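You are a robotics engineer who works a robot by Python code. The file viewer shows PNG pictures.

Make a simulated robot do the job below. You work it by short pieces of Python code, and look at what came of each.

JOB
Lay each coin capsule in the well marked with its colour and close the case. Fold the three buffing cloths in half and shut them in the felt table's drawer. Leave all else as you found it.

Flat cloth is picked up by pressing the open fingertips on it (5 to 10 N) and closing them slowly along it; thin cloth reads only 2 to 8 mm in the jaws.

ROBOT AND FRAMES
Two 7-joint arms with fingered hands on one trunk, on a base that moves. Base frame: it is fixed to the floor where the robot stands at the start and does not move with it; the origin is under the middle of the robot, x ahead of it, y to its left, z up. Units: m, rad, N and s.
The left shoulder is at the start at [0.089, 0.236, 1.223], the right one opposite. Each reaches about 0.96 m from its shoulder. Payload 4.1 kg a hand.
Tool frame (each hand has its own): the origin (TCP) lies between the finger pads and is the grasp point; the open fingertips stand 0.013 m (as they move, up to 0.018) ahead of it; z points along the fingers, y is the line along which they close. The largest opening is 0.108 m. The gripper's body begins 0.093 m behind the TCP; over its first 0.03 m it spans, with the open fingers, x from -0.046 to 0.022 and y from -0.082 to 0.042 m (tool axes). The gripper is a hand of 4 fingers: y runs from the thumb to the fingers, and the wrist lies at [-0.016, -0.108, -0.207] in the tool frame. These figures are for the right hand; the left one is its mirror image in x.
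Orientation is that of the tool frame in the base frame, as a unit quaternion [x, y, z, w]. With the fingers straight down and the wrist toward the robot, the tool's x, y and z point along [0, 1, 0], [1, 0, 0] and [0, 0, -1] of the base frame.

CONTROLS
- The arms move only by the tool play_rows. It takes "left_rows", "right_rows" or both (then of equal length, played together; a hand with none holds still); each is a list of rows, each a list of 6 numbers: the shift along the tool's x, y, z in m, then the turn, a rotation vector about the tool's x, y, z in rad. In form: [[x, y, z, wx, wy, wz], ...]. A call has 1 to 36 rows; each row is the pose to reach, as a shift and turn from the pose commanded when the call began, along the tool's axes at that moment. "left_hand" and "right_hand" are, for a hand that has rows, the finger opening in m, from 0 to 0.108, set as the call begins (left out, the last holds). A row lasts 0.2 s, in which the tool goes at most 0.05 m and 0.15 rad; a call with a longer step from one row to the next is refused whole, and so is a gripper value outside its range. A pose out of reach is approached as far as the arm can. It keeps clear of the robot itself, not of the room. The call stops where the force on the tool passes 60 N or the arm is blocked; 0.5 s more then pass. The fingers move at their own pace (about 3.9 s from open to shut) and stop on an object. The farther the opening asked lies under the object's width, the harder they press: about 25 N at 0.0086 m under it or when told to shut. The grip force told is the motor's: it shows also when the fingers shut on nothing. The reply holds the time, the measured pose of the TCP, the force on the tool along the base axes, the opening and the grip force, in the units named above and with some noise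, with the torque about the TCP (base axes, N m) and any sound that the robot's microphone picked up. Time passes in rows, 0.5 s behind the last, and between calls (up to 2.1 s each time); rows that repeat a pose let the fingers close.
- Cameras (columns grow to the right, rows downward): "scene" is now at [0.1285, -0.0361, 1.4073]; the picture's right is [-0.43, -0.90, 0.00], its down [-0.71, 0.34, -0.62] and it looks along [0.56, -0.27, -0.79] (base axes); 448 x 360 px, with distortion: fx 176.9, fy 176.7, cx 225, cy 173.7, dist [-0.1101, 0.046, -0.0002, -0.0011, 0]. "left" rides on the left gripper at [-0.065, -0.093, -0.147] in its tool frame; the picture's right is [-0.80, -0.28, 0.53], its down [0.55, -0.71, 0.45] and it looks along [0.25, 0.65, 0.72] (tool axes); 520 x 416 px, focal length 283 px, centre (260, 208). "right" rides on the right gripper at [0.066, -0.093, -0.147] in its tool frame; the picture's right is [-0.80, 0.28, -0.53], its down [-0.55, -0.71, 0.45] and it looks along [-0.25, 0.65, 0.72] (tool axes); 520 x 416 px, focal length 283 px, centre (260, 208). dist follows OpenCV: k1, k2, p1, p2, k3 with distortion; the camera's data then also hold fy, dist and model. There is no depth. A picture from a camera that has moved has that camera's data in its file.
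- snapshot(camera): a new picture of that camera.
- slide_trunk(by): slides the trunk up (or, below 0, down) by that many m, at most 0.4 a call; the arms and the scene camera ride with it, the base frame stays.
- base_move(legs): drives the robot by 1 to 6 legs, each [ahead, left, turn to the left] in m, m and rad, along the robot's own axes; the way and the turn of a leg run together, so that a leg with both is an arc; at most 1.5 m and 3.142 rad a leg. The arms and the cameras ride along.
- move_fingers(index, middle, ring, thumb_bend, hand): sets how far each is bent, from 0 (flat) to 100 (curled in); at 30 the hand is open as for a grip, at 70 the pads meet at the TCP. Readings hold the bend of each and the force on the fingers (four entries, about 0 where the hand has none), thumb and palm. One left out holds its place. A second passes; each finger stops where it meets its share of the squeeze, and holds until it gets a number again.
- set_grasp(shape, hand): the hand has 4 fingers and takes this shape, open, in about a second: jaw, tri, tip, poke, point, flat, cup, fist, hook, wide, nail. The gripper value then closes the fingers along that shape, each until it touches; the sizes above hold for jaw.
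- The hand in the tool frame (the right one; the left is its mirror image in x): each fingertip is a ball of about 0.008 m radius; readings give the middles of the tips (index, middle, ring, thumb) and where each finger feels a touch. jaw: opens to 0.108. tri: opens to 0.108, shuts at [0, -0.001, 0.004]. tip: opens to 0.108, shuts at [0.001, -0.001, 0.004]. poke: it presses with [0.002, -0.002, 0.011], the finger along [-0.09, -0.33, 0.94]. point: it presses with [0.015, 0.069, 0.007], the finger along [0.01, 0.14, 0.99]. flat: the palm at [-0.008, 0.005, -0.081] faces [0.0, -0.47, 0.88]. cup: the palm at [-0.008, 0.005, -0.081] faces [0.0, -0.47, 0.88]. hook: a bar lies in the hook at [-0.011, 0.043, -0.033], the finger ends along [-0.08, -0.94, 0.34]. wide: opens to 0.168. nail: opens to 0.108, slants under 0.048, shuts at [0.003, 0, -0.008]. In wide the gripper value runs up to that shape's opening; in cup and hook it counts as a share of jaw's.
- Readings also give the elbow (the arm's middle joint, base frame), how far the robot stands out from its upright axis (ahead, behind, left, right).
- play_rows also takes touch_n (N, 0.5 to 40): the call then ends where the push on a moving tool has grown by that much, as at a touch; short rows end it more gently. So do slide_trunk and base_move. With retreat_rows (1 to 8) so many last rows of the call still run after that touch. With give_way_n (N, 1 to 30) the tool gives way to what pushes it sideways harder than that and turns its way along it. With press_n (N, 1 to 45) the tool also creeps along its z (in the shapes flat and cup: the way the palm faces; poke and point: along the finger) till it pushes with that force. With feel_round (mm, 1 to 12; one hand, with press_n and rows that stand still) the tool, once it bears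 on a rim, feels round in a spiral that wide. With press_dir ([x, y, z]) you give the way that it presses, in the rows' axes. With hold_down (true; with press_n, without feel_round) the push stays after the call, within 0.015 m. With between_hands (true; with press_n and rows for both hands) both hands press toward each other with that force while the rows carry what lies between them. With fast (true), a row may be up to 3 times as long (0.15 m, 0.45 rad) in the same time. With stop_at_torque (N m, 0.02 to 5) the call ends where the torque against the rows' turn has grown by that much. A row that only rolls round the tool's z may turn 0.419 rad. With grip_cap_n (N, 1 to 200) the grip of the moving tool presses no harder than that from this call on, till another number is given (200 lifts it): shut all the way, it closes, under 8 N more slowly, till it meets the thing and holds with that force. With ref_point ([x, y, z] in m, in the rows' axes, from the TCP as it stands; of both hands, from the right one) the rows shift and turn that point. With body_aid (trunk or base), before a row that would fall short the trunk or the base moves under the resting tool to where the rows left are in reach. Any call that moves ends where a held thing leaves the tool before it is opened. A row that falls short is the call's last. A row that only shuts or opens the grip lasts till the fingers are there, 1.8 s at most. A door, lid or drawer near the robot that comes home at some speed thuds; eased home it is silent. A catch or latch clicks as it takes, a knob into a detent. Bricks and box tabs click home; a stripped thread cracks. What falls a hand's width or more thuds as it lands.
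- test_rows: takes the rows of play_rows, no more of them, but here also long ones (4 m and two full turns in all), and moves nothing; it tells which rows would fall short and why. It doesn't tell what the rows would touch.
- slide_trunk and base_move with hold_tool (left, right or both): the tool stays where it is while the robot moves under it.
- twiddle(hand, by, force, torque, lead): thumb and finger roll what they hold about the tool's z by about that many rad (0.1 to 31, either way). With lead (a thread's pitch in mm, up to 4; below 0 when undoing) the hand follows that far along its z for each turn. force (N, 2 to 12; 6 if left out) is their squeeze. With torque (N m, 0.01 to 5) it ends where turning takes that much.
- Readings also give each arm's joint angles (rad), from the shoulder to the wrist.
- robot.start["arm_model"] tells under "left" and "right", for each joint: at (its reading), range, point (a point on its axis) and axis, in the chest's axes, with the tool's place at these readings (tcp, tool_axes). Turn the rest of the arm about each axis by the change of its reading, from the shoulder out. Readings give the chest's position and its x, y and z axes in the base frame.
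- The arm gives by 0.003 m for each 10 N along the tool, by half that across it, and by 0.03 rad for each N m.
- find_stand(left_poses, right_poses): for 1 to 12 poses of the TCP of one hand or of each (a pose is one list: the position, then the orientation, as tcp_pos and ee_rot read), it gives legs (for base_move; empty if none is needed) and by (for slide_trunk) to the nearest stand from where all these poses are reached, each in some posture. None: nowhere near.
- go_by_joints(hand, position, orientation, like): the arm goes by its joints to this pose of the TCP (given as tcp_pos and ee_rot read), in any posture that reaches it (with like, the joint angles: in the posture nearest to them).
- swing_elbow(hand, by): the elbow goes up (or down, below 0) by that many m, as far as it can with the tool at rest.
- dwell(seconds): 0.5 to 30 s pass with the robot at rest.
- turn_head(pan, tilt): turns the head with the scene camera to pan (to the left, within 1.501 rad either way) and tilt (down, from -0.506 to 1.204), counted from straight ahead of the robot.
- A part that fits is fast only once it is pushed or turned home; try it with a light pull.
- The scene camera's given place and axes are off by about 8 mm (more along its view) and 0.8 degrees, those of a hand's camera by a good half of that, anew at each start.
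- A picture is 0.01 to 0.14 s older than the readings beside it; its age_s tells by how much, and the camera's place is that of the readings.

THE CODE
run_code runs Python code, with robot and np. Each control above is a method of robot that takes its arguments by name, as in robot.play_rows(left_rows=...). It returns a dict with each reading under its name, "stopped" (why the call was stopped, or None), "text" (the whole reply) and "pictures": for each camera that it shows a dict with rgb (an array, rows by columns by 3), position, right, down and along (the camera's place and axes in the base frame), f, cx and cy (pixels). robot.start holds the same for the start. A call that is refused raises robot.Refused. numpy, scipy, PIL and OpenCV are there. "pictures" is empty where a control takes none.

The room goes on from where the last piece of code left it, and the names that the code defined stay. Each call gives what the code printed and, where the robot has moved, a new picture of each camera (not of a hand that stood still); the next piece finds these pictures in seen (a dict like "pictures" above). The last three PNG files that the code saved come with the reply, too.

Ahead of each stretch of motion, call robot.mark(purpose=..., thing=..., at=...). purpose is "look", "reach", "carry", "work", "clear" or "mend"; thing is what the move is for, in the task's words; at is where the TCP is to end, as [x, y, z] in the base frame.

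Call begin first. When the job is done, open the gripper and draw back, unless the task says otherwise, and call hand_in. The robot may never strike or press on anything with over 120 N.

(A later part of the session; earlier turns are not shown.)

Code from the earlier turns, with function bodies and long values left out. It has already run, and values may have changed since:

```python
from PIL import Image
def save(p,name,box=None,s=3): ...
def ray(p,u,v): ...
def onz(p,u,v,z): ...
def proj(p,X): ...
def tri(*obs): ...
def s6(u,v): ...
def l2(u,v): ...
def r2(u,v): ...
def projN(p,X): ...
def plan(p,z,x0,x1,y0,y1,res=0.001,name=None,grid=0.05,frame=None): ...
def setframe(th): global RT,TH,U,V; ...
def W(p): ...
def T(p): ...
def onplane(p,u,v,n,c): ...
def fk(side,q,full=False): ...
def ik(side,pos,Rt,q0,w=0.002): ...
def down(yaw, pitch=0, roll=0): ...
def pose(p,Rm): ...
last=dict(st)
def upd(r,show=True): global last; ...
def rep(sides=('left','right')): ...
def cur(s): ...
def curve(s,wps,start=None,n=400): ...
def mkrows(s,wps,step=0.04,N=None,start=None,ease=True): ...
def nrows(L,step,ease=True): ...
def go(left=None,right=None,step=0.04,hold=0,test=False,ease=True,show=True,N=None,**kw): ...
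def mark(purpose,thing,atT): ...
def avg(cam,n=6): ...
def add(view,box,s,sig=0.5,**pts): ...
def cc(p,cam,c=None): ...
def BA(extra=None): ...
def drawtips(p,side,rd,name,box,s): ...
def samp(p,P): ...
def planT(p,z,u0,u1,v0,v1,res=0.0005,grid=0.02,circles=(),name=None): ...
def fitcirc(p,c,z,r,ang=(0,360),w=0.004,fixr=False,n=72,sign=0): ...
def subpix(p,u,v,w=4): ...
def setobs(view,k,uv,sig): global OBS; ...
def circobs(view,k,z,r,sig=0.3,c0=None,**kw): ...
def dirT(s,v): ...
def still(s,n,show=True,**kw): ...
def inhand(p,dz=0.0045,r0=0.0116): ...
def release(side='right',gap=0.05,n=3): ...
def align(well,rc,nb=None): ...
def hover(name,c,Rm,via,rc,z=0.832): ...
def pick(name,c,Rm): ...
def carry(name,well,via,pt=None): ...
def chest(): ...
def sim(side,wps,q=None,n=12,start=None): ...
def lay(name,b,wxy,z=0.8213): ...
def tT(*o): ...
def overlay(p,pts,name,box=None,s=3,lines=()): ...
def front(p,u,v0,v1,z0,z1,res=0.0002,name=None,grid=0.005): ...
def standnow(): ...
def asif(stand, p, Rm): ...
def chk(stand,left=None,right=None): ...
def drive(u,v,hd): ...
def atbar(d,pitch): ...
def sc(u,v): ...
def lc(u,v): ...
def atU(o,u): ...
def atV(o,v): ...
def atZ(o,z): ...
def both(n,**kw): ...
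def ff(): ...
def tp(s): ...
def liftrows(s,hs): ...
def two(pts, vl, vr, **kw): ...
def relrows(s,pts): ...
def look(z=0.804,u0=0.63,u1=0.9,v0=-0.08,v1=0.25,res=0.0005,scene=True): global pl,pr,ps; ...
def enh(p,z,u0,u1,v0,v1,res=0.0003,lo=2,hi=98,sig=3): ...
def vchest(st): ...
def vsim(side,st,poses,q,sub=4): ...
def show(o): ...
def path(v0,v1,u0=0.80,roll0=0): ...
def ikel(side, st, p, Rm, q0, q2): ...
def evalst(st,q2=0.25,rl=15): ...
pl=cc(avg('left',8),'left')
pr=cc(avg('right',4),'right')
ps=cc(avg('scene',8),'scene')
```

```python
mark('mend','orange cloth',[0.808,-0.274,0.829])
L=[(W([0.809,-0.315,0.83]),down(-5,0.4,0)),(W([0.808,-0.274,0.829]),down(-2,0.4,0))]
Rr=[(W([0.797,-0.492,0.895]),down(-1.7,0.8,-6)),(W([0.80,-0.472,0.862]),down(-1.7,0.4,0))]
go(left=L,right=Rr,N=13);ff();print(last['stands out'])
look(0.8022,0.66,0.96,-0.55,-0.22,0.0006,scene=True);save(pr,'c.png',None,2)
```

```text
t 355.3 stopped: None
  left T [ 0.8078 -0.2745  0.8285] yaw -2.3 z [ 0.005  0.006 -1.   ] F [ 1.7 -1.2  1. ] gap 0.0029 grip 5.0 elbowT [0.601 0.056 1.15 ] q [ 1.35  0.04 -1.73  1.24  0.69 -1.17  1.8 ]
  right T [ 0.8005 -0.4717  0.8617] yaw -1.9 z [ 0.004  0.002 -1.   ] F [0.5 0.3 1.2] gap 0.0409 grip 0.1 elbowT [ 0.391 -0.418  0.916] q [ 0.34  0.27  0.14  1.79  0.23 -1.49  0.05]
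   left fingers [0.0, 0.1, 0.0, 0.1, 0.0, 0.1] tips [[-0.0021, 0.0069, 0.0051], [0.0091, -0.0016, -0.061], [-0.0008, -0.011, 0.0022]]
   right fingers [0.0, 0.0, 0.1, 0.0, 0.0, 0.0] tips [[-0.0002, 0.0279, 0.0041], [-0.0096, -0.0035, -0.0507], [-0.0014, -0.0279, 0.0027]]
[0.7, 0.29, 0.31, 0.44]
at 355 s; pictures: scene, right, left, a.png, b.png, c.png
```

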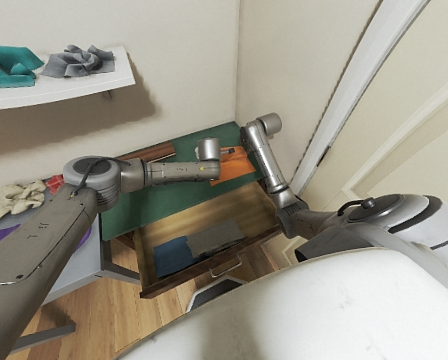

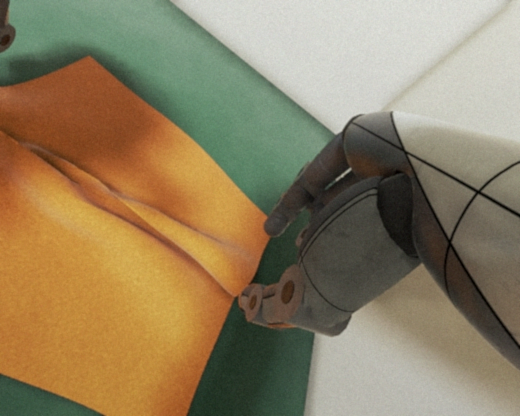

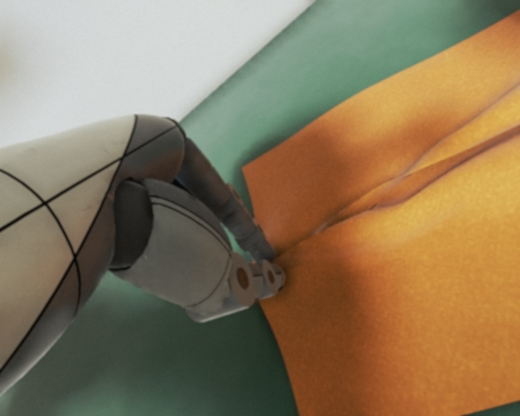

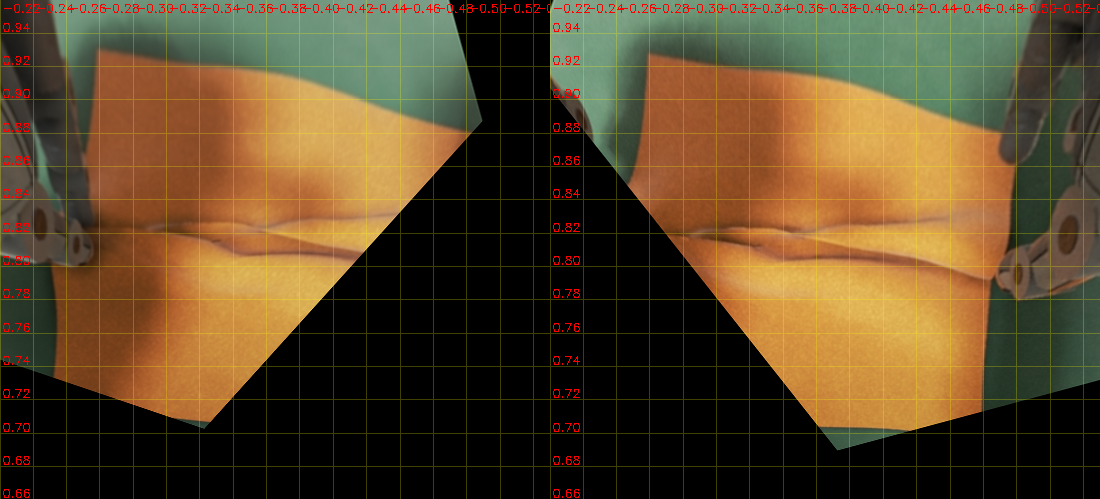

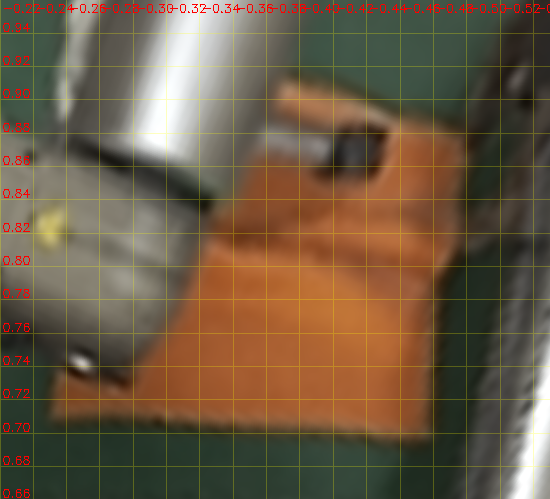

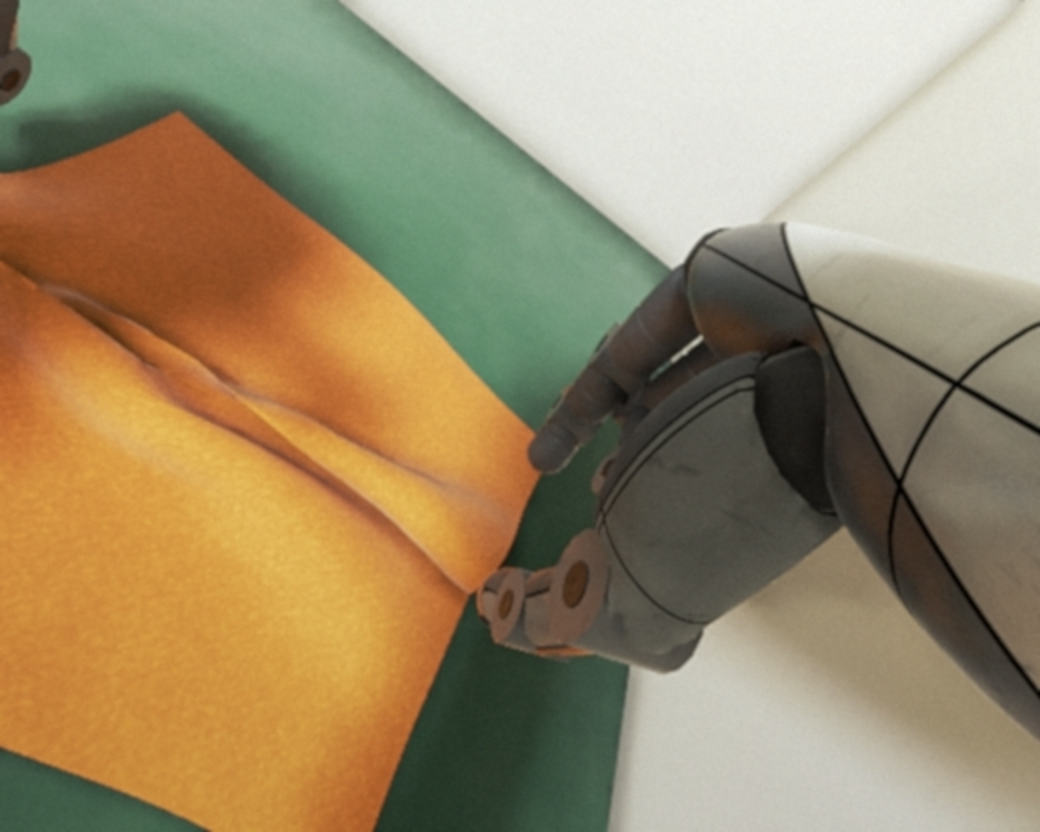

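```python
mark('mend','orange cloth',[0.81,-0.47,0.814])
go(right=[(W([0.807,-0.471,0.842]),down(-6,0.4)),(W([0.81,-0.470,0.8165]),down(-7,0.4))],N=7,right_hand=0.054,grip_cap_n=20)
still('right',4,press_n=6,show=False);rep(('right',));ff()
still('right',9,press_n=6,right_hand=0.10,show=False);rep(('right',));ff()
look(0.8022,0.66,0.96,-0.55,-0.22,0.0006,scene=True);save(pr,'c.png',None,2)
```

```text
t 357.1 stopped: None
  left T [ 0.8079 -0.2744  0.8286] yaw -2.3 z [ 0.005  0.006 -1.   ] F [ 1.6 -1.3  1.2] gap 0.0029 grip 5.1 elbowT [0.6   0.055 1.15 ] q [ 1.35  0.04 -1.73  1.24  0.69 -1.17  1.8 ]
  right T [ 0.8098 -0.4702  0.8173] yaw -7.1 z [ 0.007  0.004 -1.   ] F [-0.2 -0.5  1.2] gap 0.0526 grip 0.0 elbowT [ 0.385 -0.401  0.909] q [ 0.32  0.23  0.12  1.68  0.14 -1.36  0.12]
t 358.3 stopped: None
  right T [ 0.81   -0.4699  0.8132] yaw -7.1 z [ 0.007  0.004 -1.   ] F [-1.1 -0.9  2.6] gap 0.0526 grip 0.0 elbowT [ 0.384 -0.4    0.908] q [ 0.32  0.22  0.12  1.67  0.14 -1.35  0.12]
   left fingers [0.0, 0.0, 0.0, 0.0, 0.0, 0.0] tips [[-0.0021, 0.0069, 0.0051], [0.0091, -0.0016, -0.061], [-0.0008, -0.011, 0.0022]]
   right fingers [0.0, 0.0, 0.0, 0.1, 0.1, 0.0] tips [[0.0007, 0.0336, 0.004], [-0.0096, -0.0035, -0.0507], [-0.0037, -0.0351, 0.0036]]
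t 361.4 stopped: None
  right T [ 0.8099 -0.4698  0.8128] yaw -7.1 z [ 0.008  0.003 -1.   ] F [-1.  -0.7  8.1] gap 0.1001 grip 5.8 elbowT [ 0.384 -0.4    0.908] q [ 0.32  0.22  0.12  1.67  0.14 -1.34  0.12]
   left fingers [0.1, 0.0, 0.0, 0.0, 0.0, 0.0] tips [[-0.0021, 0.0069, 0.0051], [0.0091, -0.0016, -0.061], [-0.0008, -0.011, 0.0022]]
   right fingers [0.0, 0.1, 0.0, 0.0, 0.0, 0.0] tips [[-0.0008, 0.0522, 0.0059], [-0.0086, -0.004, -0.0543], [-0.0063, -0.053, 0.004]]
at 362 s; pictures: scene, right, a.png, b.png, c.png
```

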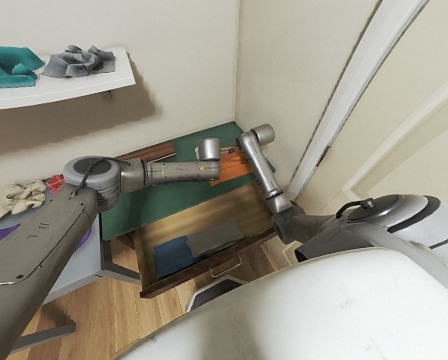

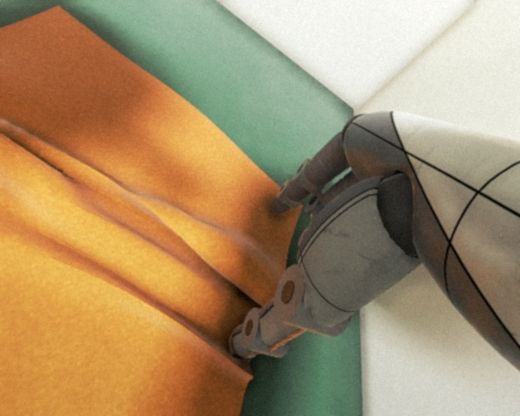

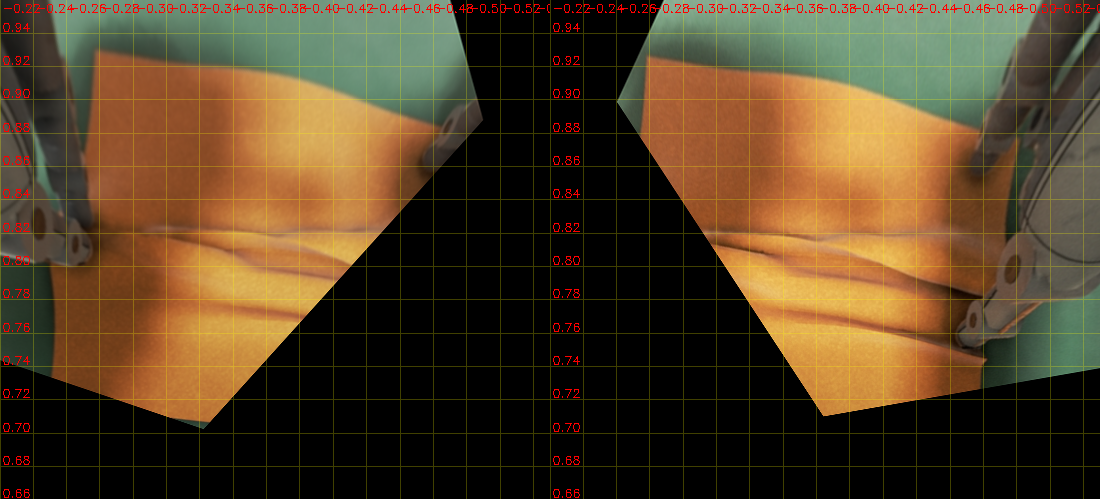

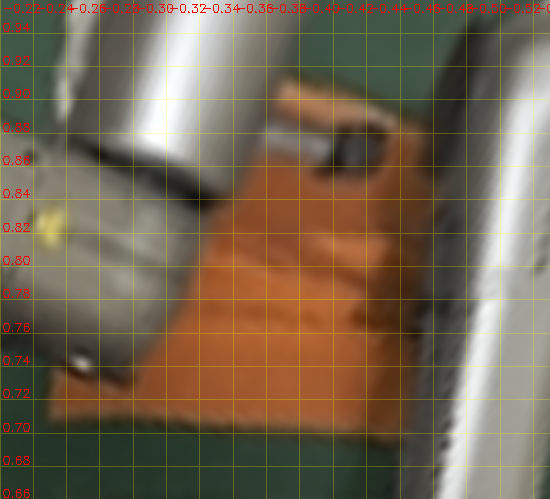

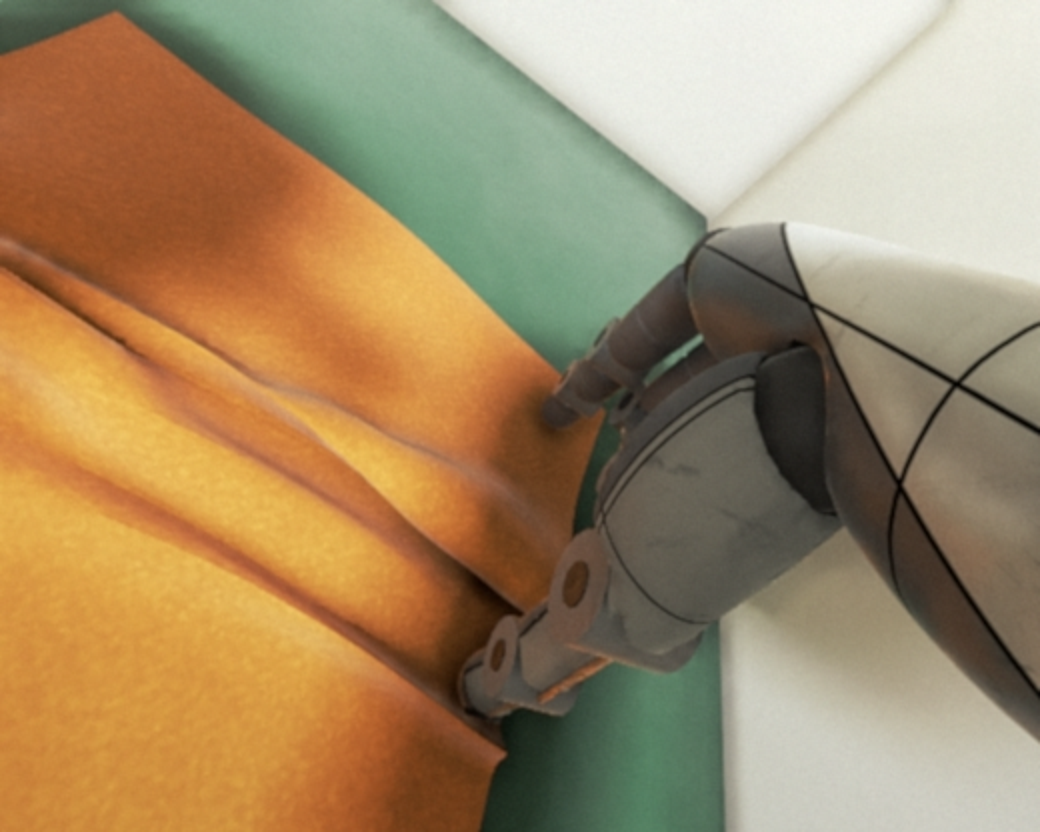

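```python
tip=[float(x) for x in last['right_fingertips'][0]]
a=np.radians(15);d=np.array(dirT('right',[np.cos(np.radians(-4)),np.sin(np.radians(-4)),0]))
rows=[[0,0,0,a*f,0,0] for f in(0.2,0.55,0.85)]+[list(map(float,d*s))+[a,0,0] for s in(0.002,0.008,0.016,0.025,0.034,0.043,0.051,0.058,0.063,0.065)]
mark('mend','orange cloth',[0.875,-0.474,0.826])
upd(robot.play_rows(right_rows=rows,ref_point=tip,press_n=4,press_dir=[float(x) for x in dirT('right',[0,0,-1])]));ff()
look(0.8022,0.66,0.98,-0.55,-0.22,0.0006,scene=True);save(pr,'c.png',None,2)
```

```text
t 362.6 stopped: stopped in row 3 (right hand): the held thing left the tool; the commanded pose is now the measured one
  left T [ 0.8074 -0.2748  0.829 ] yaw -2.3 z [ 0.007  0.007 -1.   ] F [2.3 0.9 1.6] gap 0.0029 grip 5.0 elbowT [0.6   0.055 1.15 ] q [ 1.35  0.04 -1.73  1.24  0.69 -1.17  1.8 ]
  right T [ 0.8109 -0.4708  0.8171] yaw -6.9 z [-0.077  0.019 -0.997] F [-0.1  1.1  1.6] gap 0.1012 grip 0.1 elbowT [ 0.404 -0.406  0.918] q [ 0.37  0.25  0.12  1.63  0.16 -1.44  0.12]
   left fingers [0.1, 0.0, 0.1, 0.1, 0.0, 0.1] tips [[-0.0021, 0.0069, 0.0051], [0.0091, -0.0016, -0.061], [-0.0008, -0.011, 0.0022]]
   right fingers [0.1, 0.0, 0.1, 0.0, 0.0, 0.1] tips [[0.0004, 0.0587, 0.0043], [-0.0083, -0.0041, -0.051], [-0.0063, -0.0569, 0.0022]]
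at 363 s; pictures: scene, right, a.png, b.png, c.png
```

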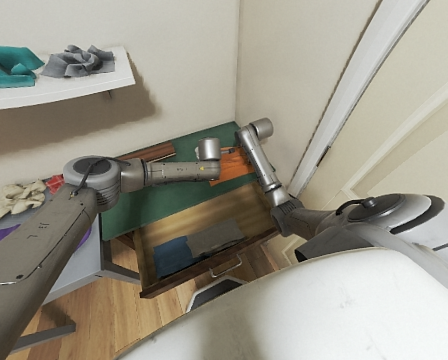

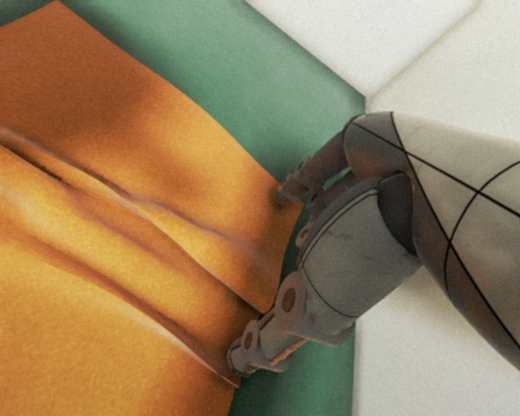

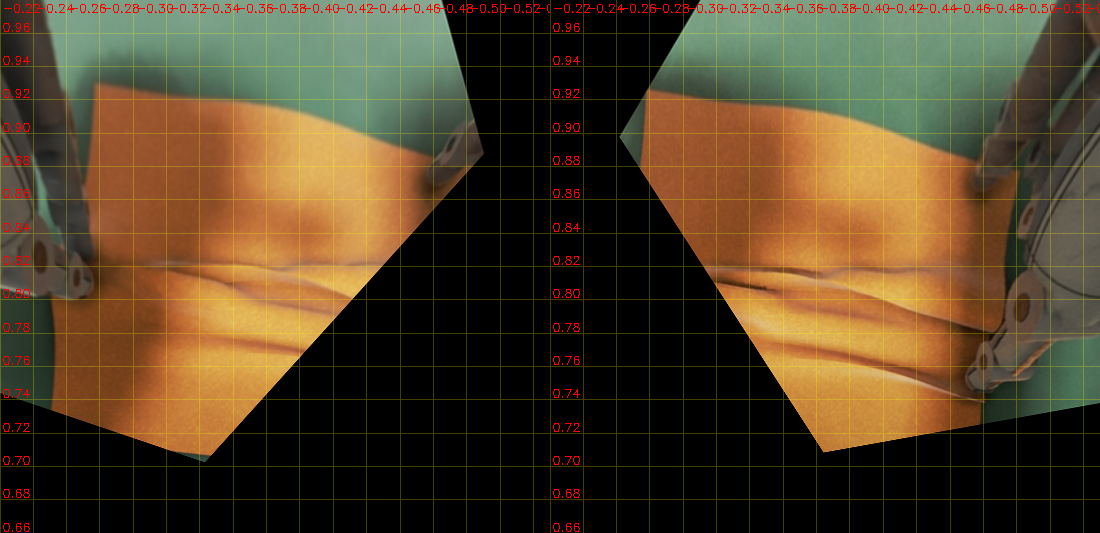

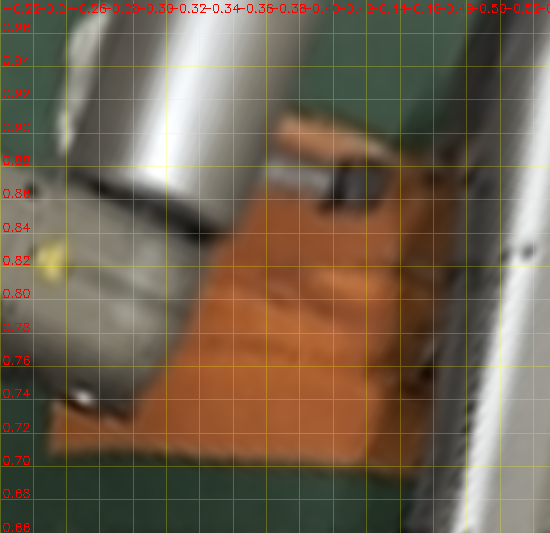

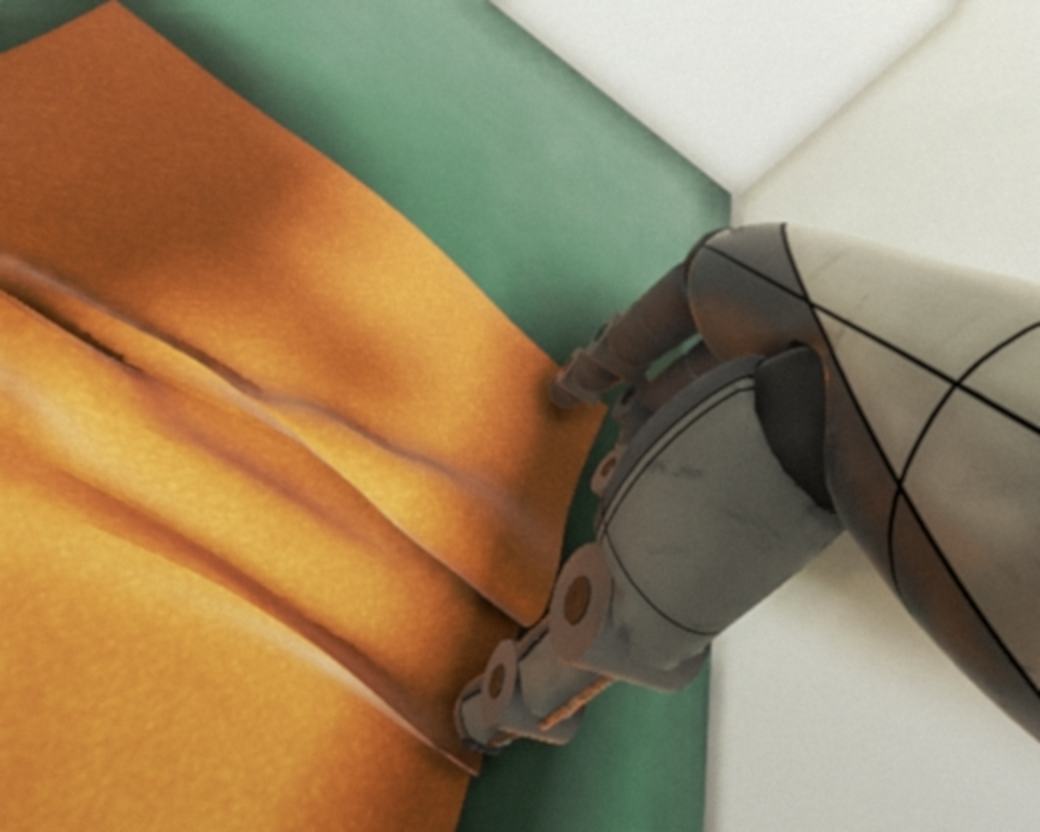

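```python
Rm=down(-4,8);th=np.array([-0.0035,-0.035,0.003])
def atth(p): return W(p)-Rm@th
mark('mend','orange cloth',T(atth([0.925,-0.474,0.81])))
go(right=[(W([0.815,-0.471,0.842]),down(-6,-2)),(W([0.855,-0.472,0.856]),down(-5,4)),(atth([0.857,-0.471,0.838]),Rm),(atth([0.859,-0.471,0.8128]),Rm)],N=11,right_hand=0.054)
still('right',4,press_n=4.5,press_dir=[float(x) for x in dirT('right',[0,0,-1])],show=False);rep(('right',));ff()
rows=relrows('right',[[s,-0.04*s,0] for s in(0.002,0.006,0.011,0.017,0.023,0.029,0.035,0.041,0.047,0.053,0.058,0.062,0.064)])
upd(robot.play_rows(right_rows=[[float(x) for x in r] for r in rows],press_n=4.5,press_dir=[float(x) for x in dirT('right',[0,0,-1])]));ff()
look(0.8022,0.66,0.98,-0.55,-0.22,0.0006,scene=True);save(pl,'c.png',None,2)
```

```text
t 365.2 stopped: None
  left T [ 0.8079 -0.2745  0.8287] yaw -2.3 z [ 0.005  0.006 -1.   ] F [0.  1.3 2.2] gap 0.0029 grip 4.9 elbowT [0.601 0.056 1.15 ] q [ 1.35  0.04 -1.73  1.24  0.69 -1.17  1.8 ]
  right T [ 0.8936 -0.4699  0.8208] yaw -4.2 z [ 0.136 -0.015 -0.991] F [-0.1 -0.1  0.5] gap 0.0542 grip 0.1 elbowT [ 0.432 -0.403  0.933] q [ 0.45  0.25  0.1   1.44  0.16 -1.12  0.08]
t 366.1 stopped: None
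  right T [ 0.8935 -0.469   0.818 ] yaw -4.2 z [ 0.133 -0.015 -0.991] F [-0.7  0.3  5.4] gap 0.0542 grip 0.1 elbowT [ 0.432 -0.402  0.933] q [ 0.45  0.25  0.1   1.43  0.16 -1.11  0.08]
   left fingers [0.0, 0.0, 0.0, 0.0, 0.1, 0.0] tips [[-0.0021, 0.0069, 0.0051], [0.0091, -0.0016, -0.061], [-0.0008, -0.011, 0.0022]]
   right fingers [0.0, 0.0, 0.0, 0.0, 0.5, 0.0] tips [[-0.0001, 0.035, 0.0041], [-0.0083, -0.0041, -0.051], [-0.0025, -0.0349, 0.0028]]
t 369.2 stopped: None
  left T [ 0.8078 -0.2745  0.8287] yaw -2.3 z [ 0.005  0.006 -1.   ] F [ 1.3 -1.4 -0.2] gap 0.0029 grip 5.3 elbowT [0.6   0.055 1.15 ] q [ 1.35  0.04 -1.73  1.24  0.69 -1.17  1.8 ]
  right T [ 0.9578 -0.4716  0.8178] yaw -4.3 z [ 0.13  -0.015 -0.991] F [-3.   1.   2.2] gap 0.0562 grip 0.0 elbowT [ 0.49  -0.4    0.975] q [ 0.62  0.28  0.08  1.13  0.18 -0.99  0.08]
   left fingers [0.0, 0.0, 0.0, 0.0, 0.0, 0.0] tips [[-0.0021, 0.0069, 0.0051], [0.0091, -0.0016, -0.061], [-0.0008, -0.011, 0.0022]]
   right fingers [0.1, 0.0, 0.0, 0.0, 0.0, 0.0] tips [[-0.0001, 0.035, 0.0041], [-0.0083, -0.0041, -0.051], [-0.0025, -0.0349, 0.0028]]
at 369 s; pictures: scene, right, a.png, b.png, c.png
```

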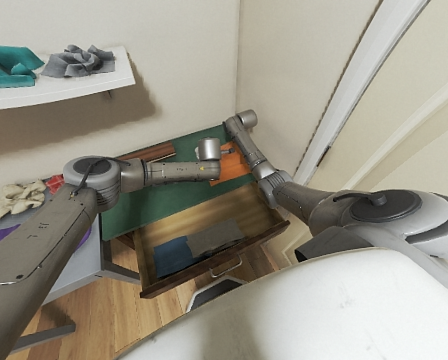

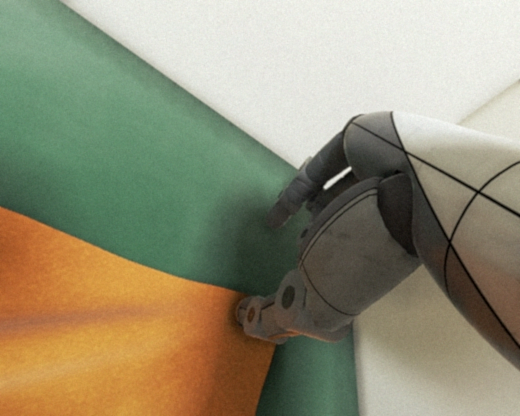

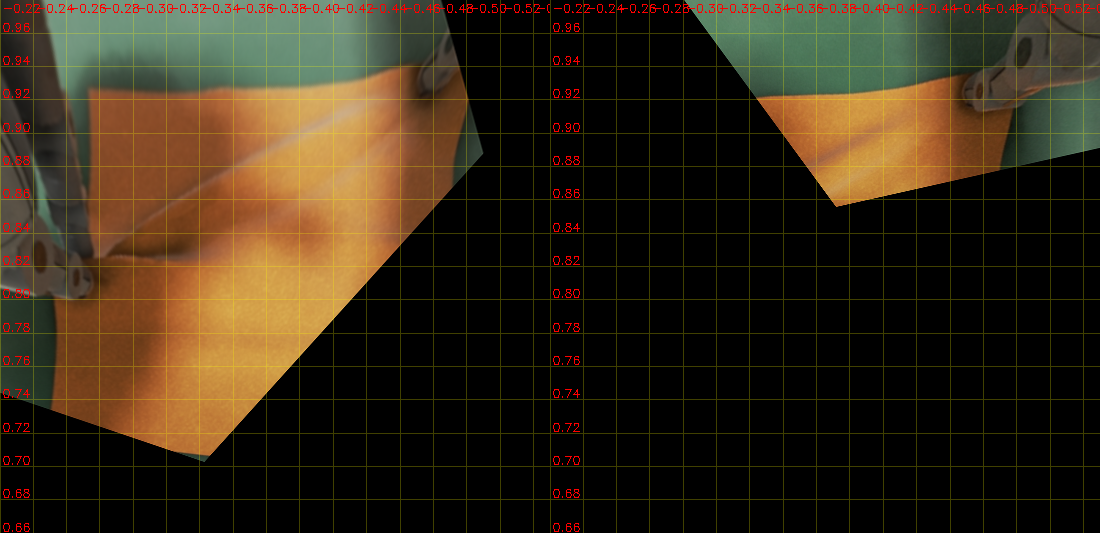

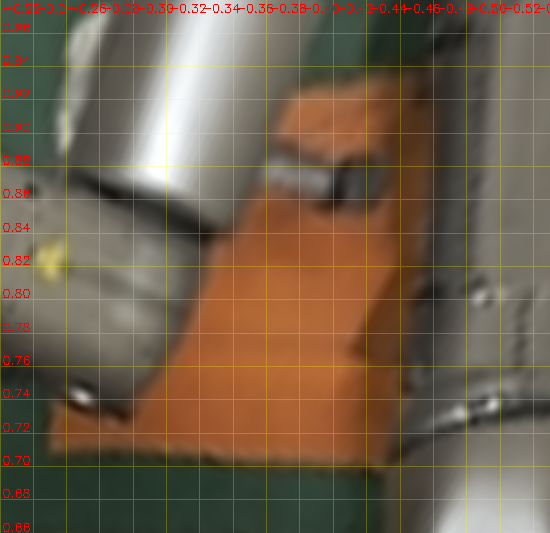

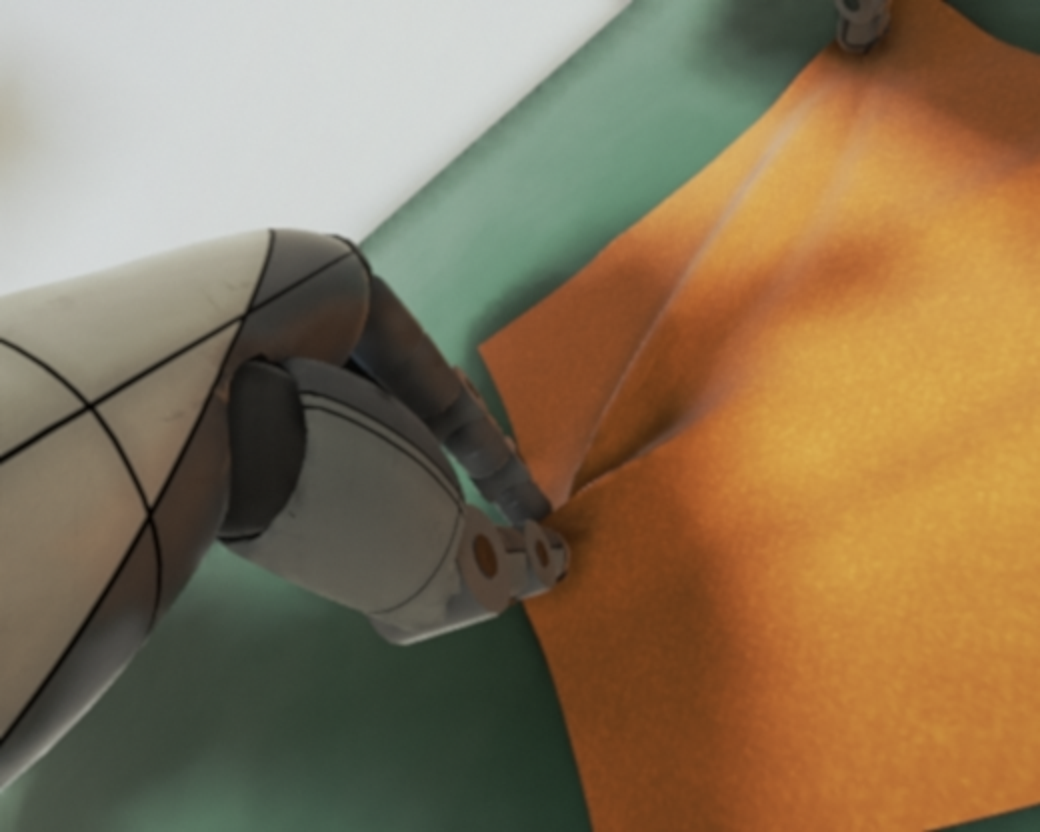

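```python
mark('reach','orange cloth',[0.828,-0.466,0.814])
go(right=[(W([0.955,-0.4716,0.834]),None),(W([0.90,-0.469,0.852]),down(-2,4)),(W([0.832,-0.466,0.842]),down(0,0.4))],N=9);ff()
look(0.8022,0.66,0.98,-0.55,-0.22,0.0006,scene=True);save(pr,'c.png',None,2)
```

```text
t 371.5 stopped: None
  left T [ 0.808  -0.2743  0.8286] yaw -2.3 z [ 0.005  0.006 -1.   ] F [ 1.7 -1.4  0. ] gap 0.0029 grip 4.7 elbowT [0.601 0.055 1.15 ] q [ 1.35  0.04 -1.73  1.24  0.69 -1.17  1.8 ]
  right T [ 0.8315 -0.4669  0.8402] yaw 0.3 z [ 0.014  0.001 -1.   ] F [ 1.5 -0.5  0.1] gap 0.0547 grip 0.1 elbowT [ 0.407 -0.42   0.924] q [ 0.38  0.29  0.1   1.66  0.26 -1.38  0.03]
   left fingers [0.0, 0.0, 0.1, 0.0, 0.1, 0.0] tips [[-0.0021, 0.0069, 0.0051], [0.0091, -0.0016, -0.061], [-0.0008, -0.011, 0.0022]]
   right fingers [0.1, 0.0, 0.0, 0.1, 0.1, 0.0] tips [[-0.0001, 0.035, 0.0041], [-0.0083, -0.0041, -0.051], [-0.0025, -0.0349, 0.0028]]
at 372 s; pictures: scene, right, a.png, b.png, c.png
```

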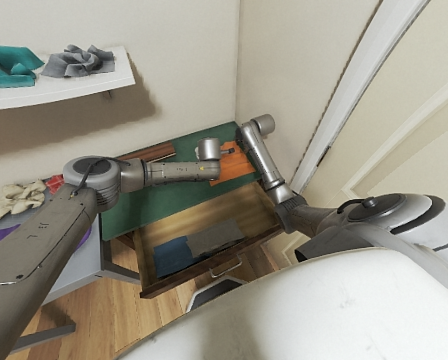

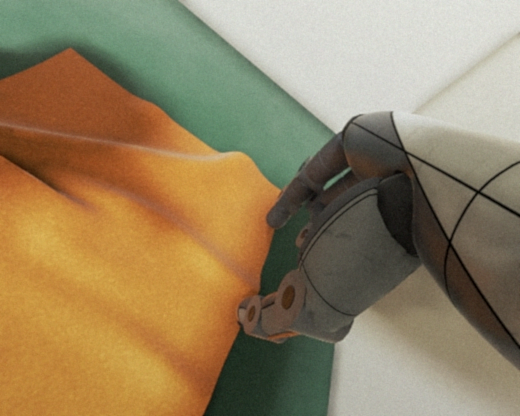

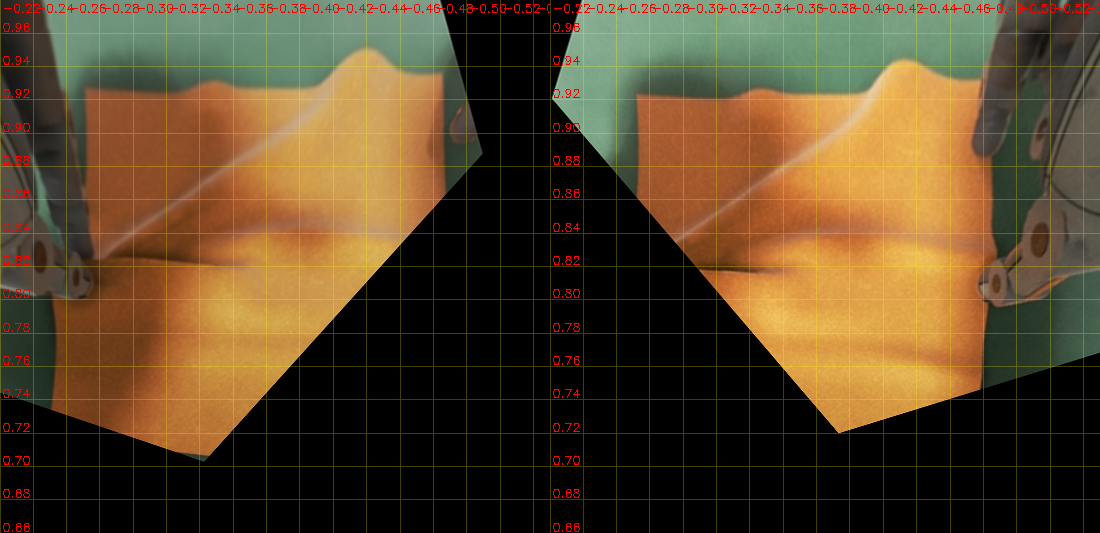

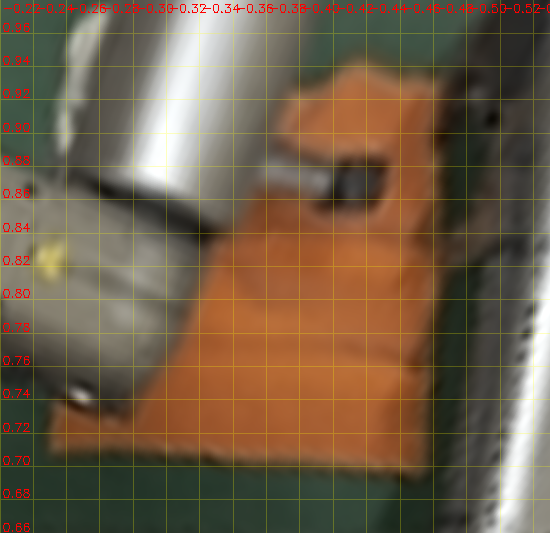

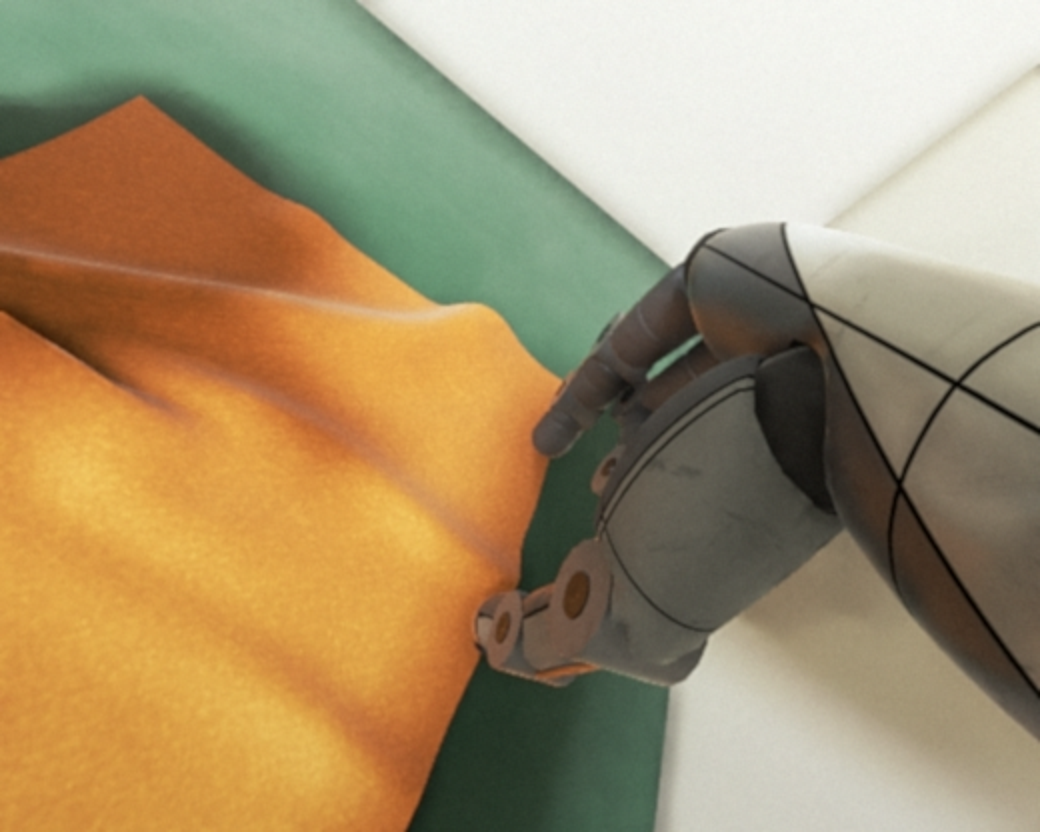

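```python
go(right=[(W([0.823,-0.465,0.829]),down(-1.5,0.2)),(W([0.821,-0.464,0.816]),down(-2,0.2))],N=5,show=False)
still('right',5,press_n=6.5,show=False);rep(('right',));ff()
still('right',9,press_n=6.5,right_hand=0.008,show=False);rep(('right',));ff()
look(0.8022,0.66,0.98,-0.55,-0.22,0.0006,scene=True);save(pr,'c.png',None,2)
```

```text
t 374.5 stopped: None
  right T [ 0.8211 -0.4636  0.8129] yaw -1.8 z [ 0.    -0.003 -1.   ] F [ 1.4 -0.9  6.5] gap 0.0551 grip 0.1 elbowT [ 0.393 -0.411  0.915] q [ 0.34  0.26  0.09  1.64  0.21 -1.34  0.06]
   left fingers [0.0, 0.0, 0.1, 0.1, 0.1, 0.0] tips [[-0.0021, 0.0069, 0.0051], [0.0091, -0.0016, -0.061], [-0.0008, -0.011, 0.0022]]
   right fingers [1.5, 0.0, 0.1, 0.0, 0.0, 0.0] tips [[-0.0001, 0.035, 0.0041], [-0.0083, -0.0041, -0.051], [-0.0025, -0.0349, 0.0028]]
t 377.8 stopped: None
  right T [ 0.8216 -0.4641  0.8131] yaw -1.9 z [ 0.003 -0.003 -1.   ] F [ 0.3 -1.   7.6] gap 0.0032 grip 0.5 elbowT [ 0.393 -0.411  0.915] q [ 0.34  0.26  0.09  1.64  0.21 -1.33  0.06]
   left fingers [0.1, 0.0, 0.0, 0.1, 0.0, 0.0] tips [[-0.0021, 0.0069, 0.0051], [0.0091, -0.0016, -0.061], [-0.0008, -0.011, 0.0022]]
   right fingers [0.6, 0.0, 0.0, 0.0, 0.0, 0.1] tips [[0.0015, 0.004, 0.0039], [-0.0093, -0.0042, -0.0537], [-0.0011, -0.0125, 0.0028]]
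at 378 s; pictures: scene, right, a.png, b.png, c.png
```

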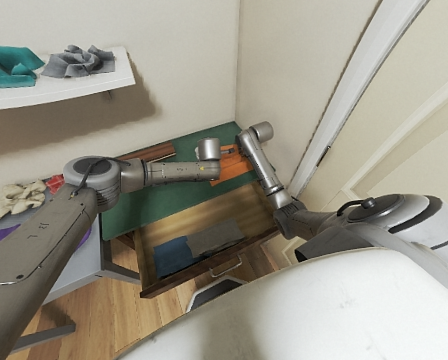

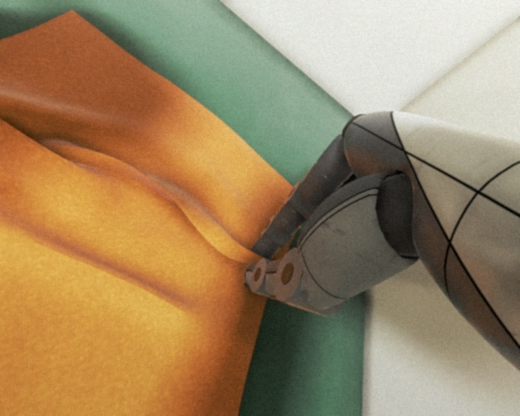

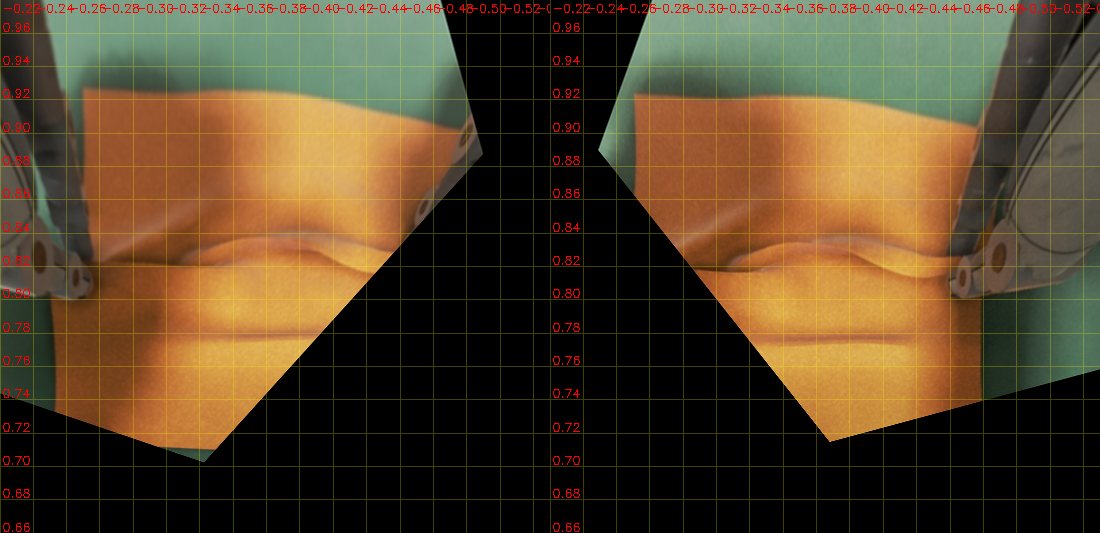

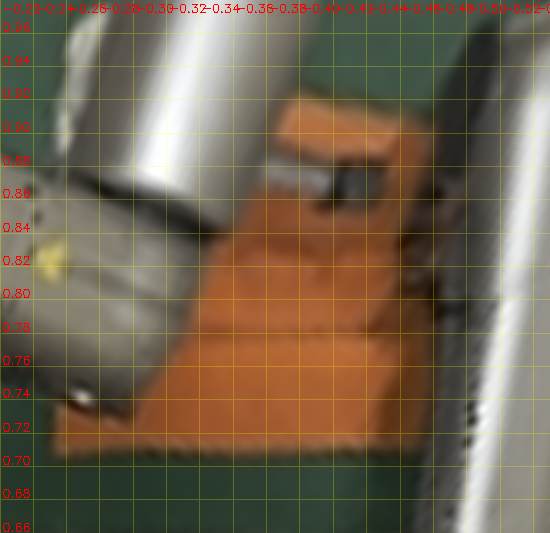

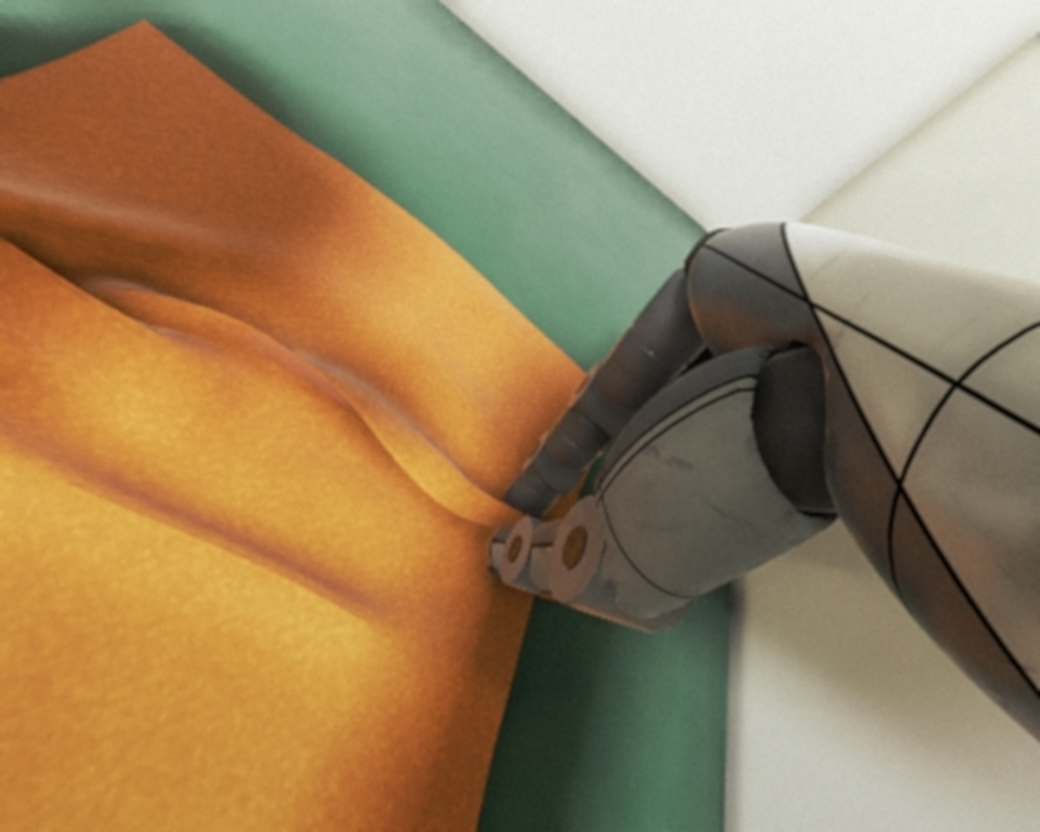

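```python
still('right',3,right_hand=0.0,grip_cap_n=5,show=False);ff()
mark('work','orange cloth',[0.821,-0.464,0.84])
upd(robot.play_rows(right_rows=liftrows('right',[0.002,0.005,0.009,0.014,0.019,0.024,0.027])));ff()
pr=cc(avg('right',4),'right');save(pr,'c.png',None,2)
```

```text
left fingers [0.0, 0.1, 0.1, 0.1, 0.0, 0.0] tips [[-0.0021, 0.0069, 0.0051], [0.0091, -0.0016, -0.061], [-0.0008, -0.011, 0.0022]]
   right fingers [0.1, 0.0, 0.1, 0.0, 0.1, 0.0] tips [[0.0016, 0.0055, 0.0051], [-0.0089, -0.0035, -0.0599], [-0.0004, -0.0117, 0.0027]]
t 380.9 stopped: None
  left T [ 0.8079 -0.2744  0.8286] yaw -2.3 z [ 0.005  0.006 -1.   ] F [ 2.5 -0.1  0.1] gap 0.0029 grip 4.7 elbowT [0.601 0.055 1.15 ] q [ 1.35  0.04 -1.73  1.24  0.69 -1.17  1.8 ]
  right T [ 0.8211 -0.4636  0.8379] yaw -1.9 z [ 0.003  0.    -1.   ] F [ 0.1  0.1 -0.4] gap 0.0011 grip 5.3 elbowT [ 0.399 -0.414  0.919] q [ 0.36  0.27  0.1   1.69  0.22 -1.4   0.07]
   left fingers [0.0, 0.1, 0.1, 0.0, 0.0, 0.1] tips [[-0.0021, 0.0069, 0.0051], [0.0091, -0.0016, -0.061], [-0.0008, -0.011, 0.0022]]
   right fingers [0.1, 0.1, 0.0, 0.0, 0.0, 0.0] tips [[0.0016, 0.0055, 0.0051], [-0.0087, -0.003, -0.0621], [-0.0004, -0.0117, 0.0027]]
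at 381 s; pictures: scene, right, c.png
```

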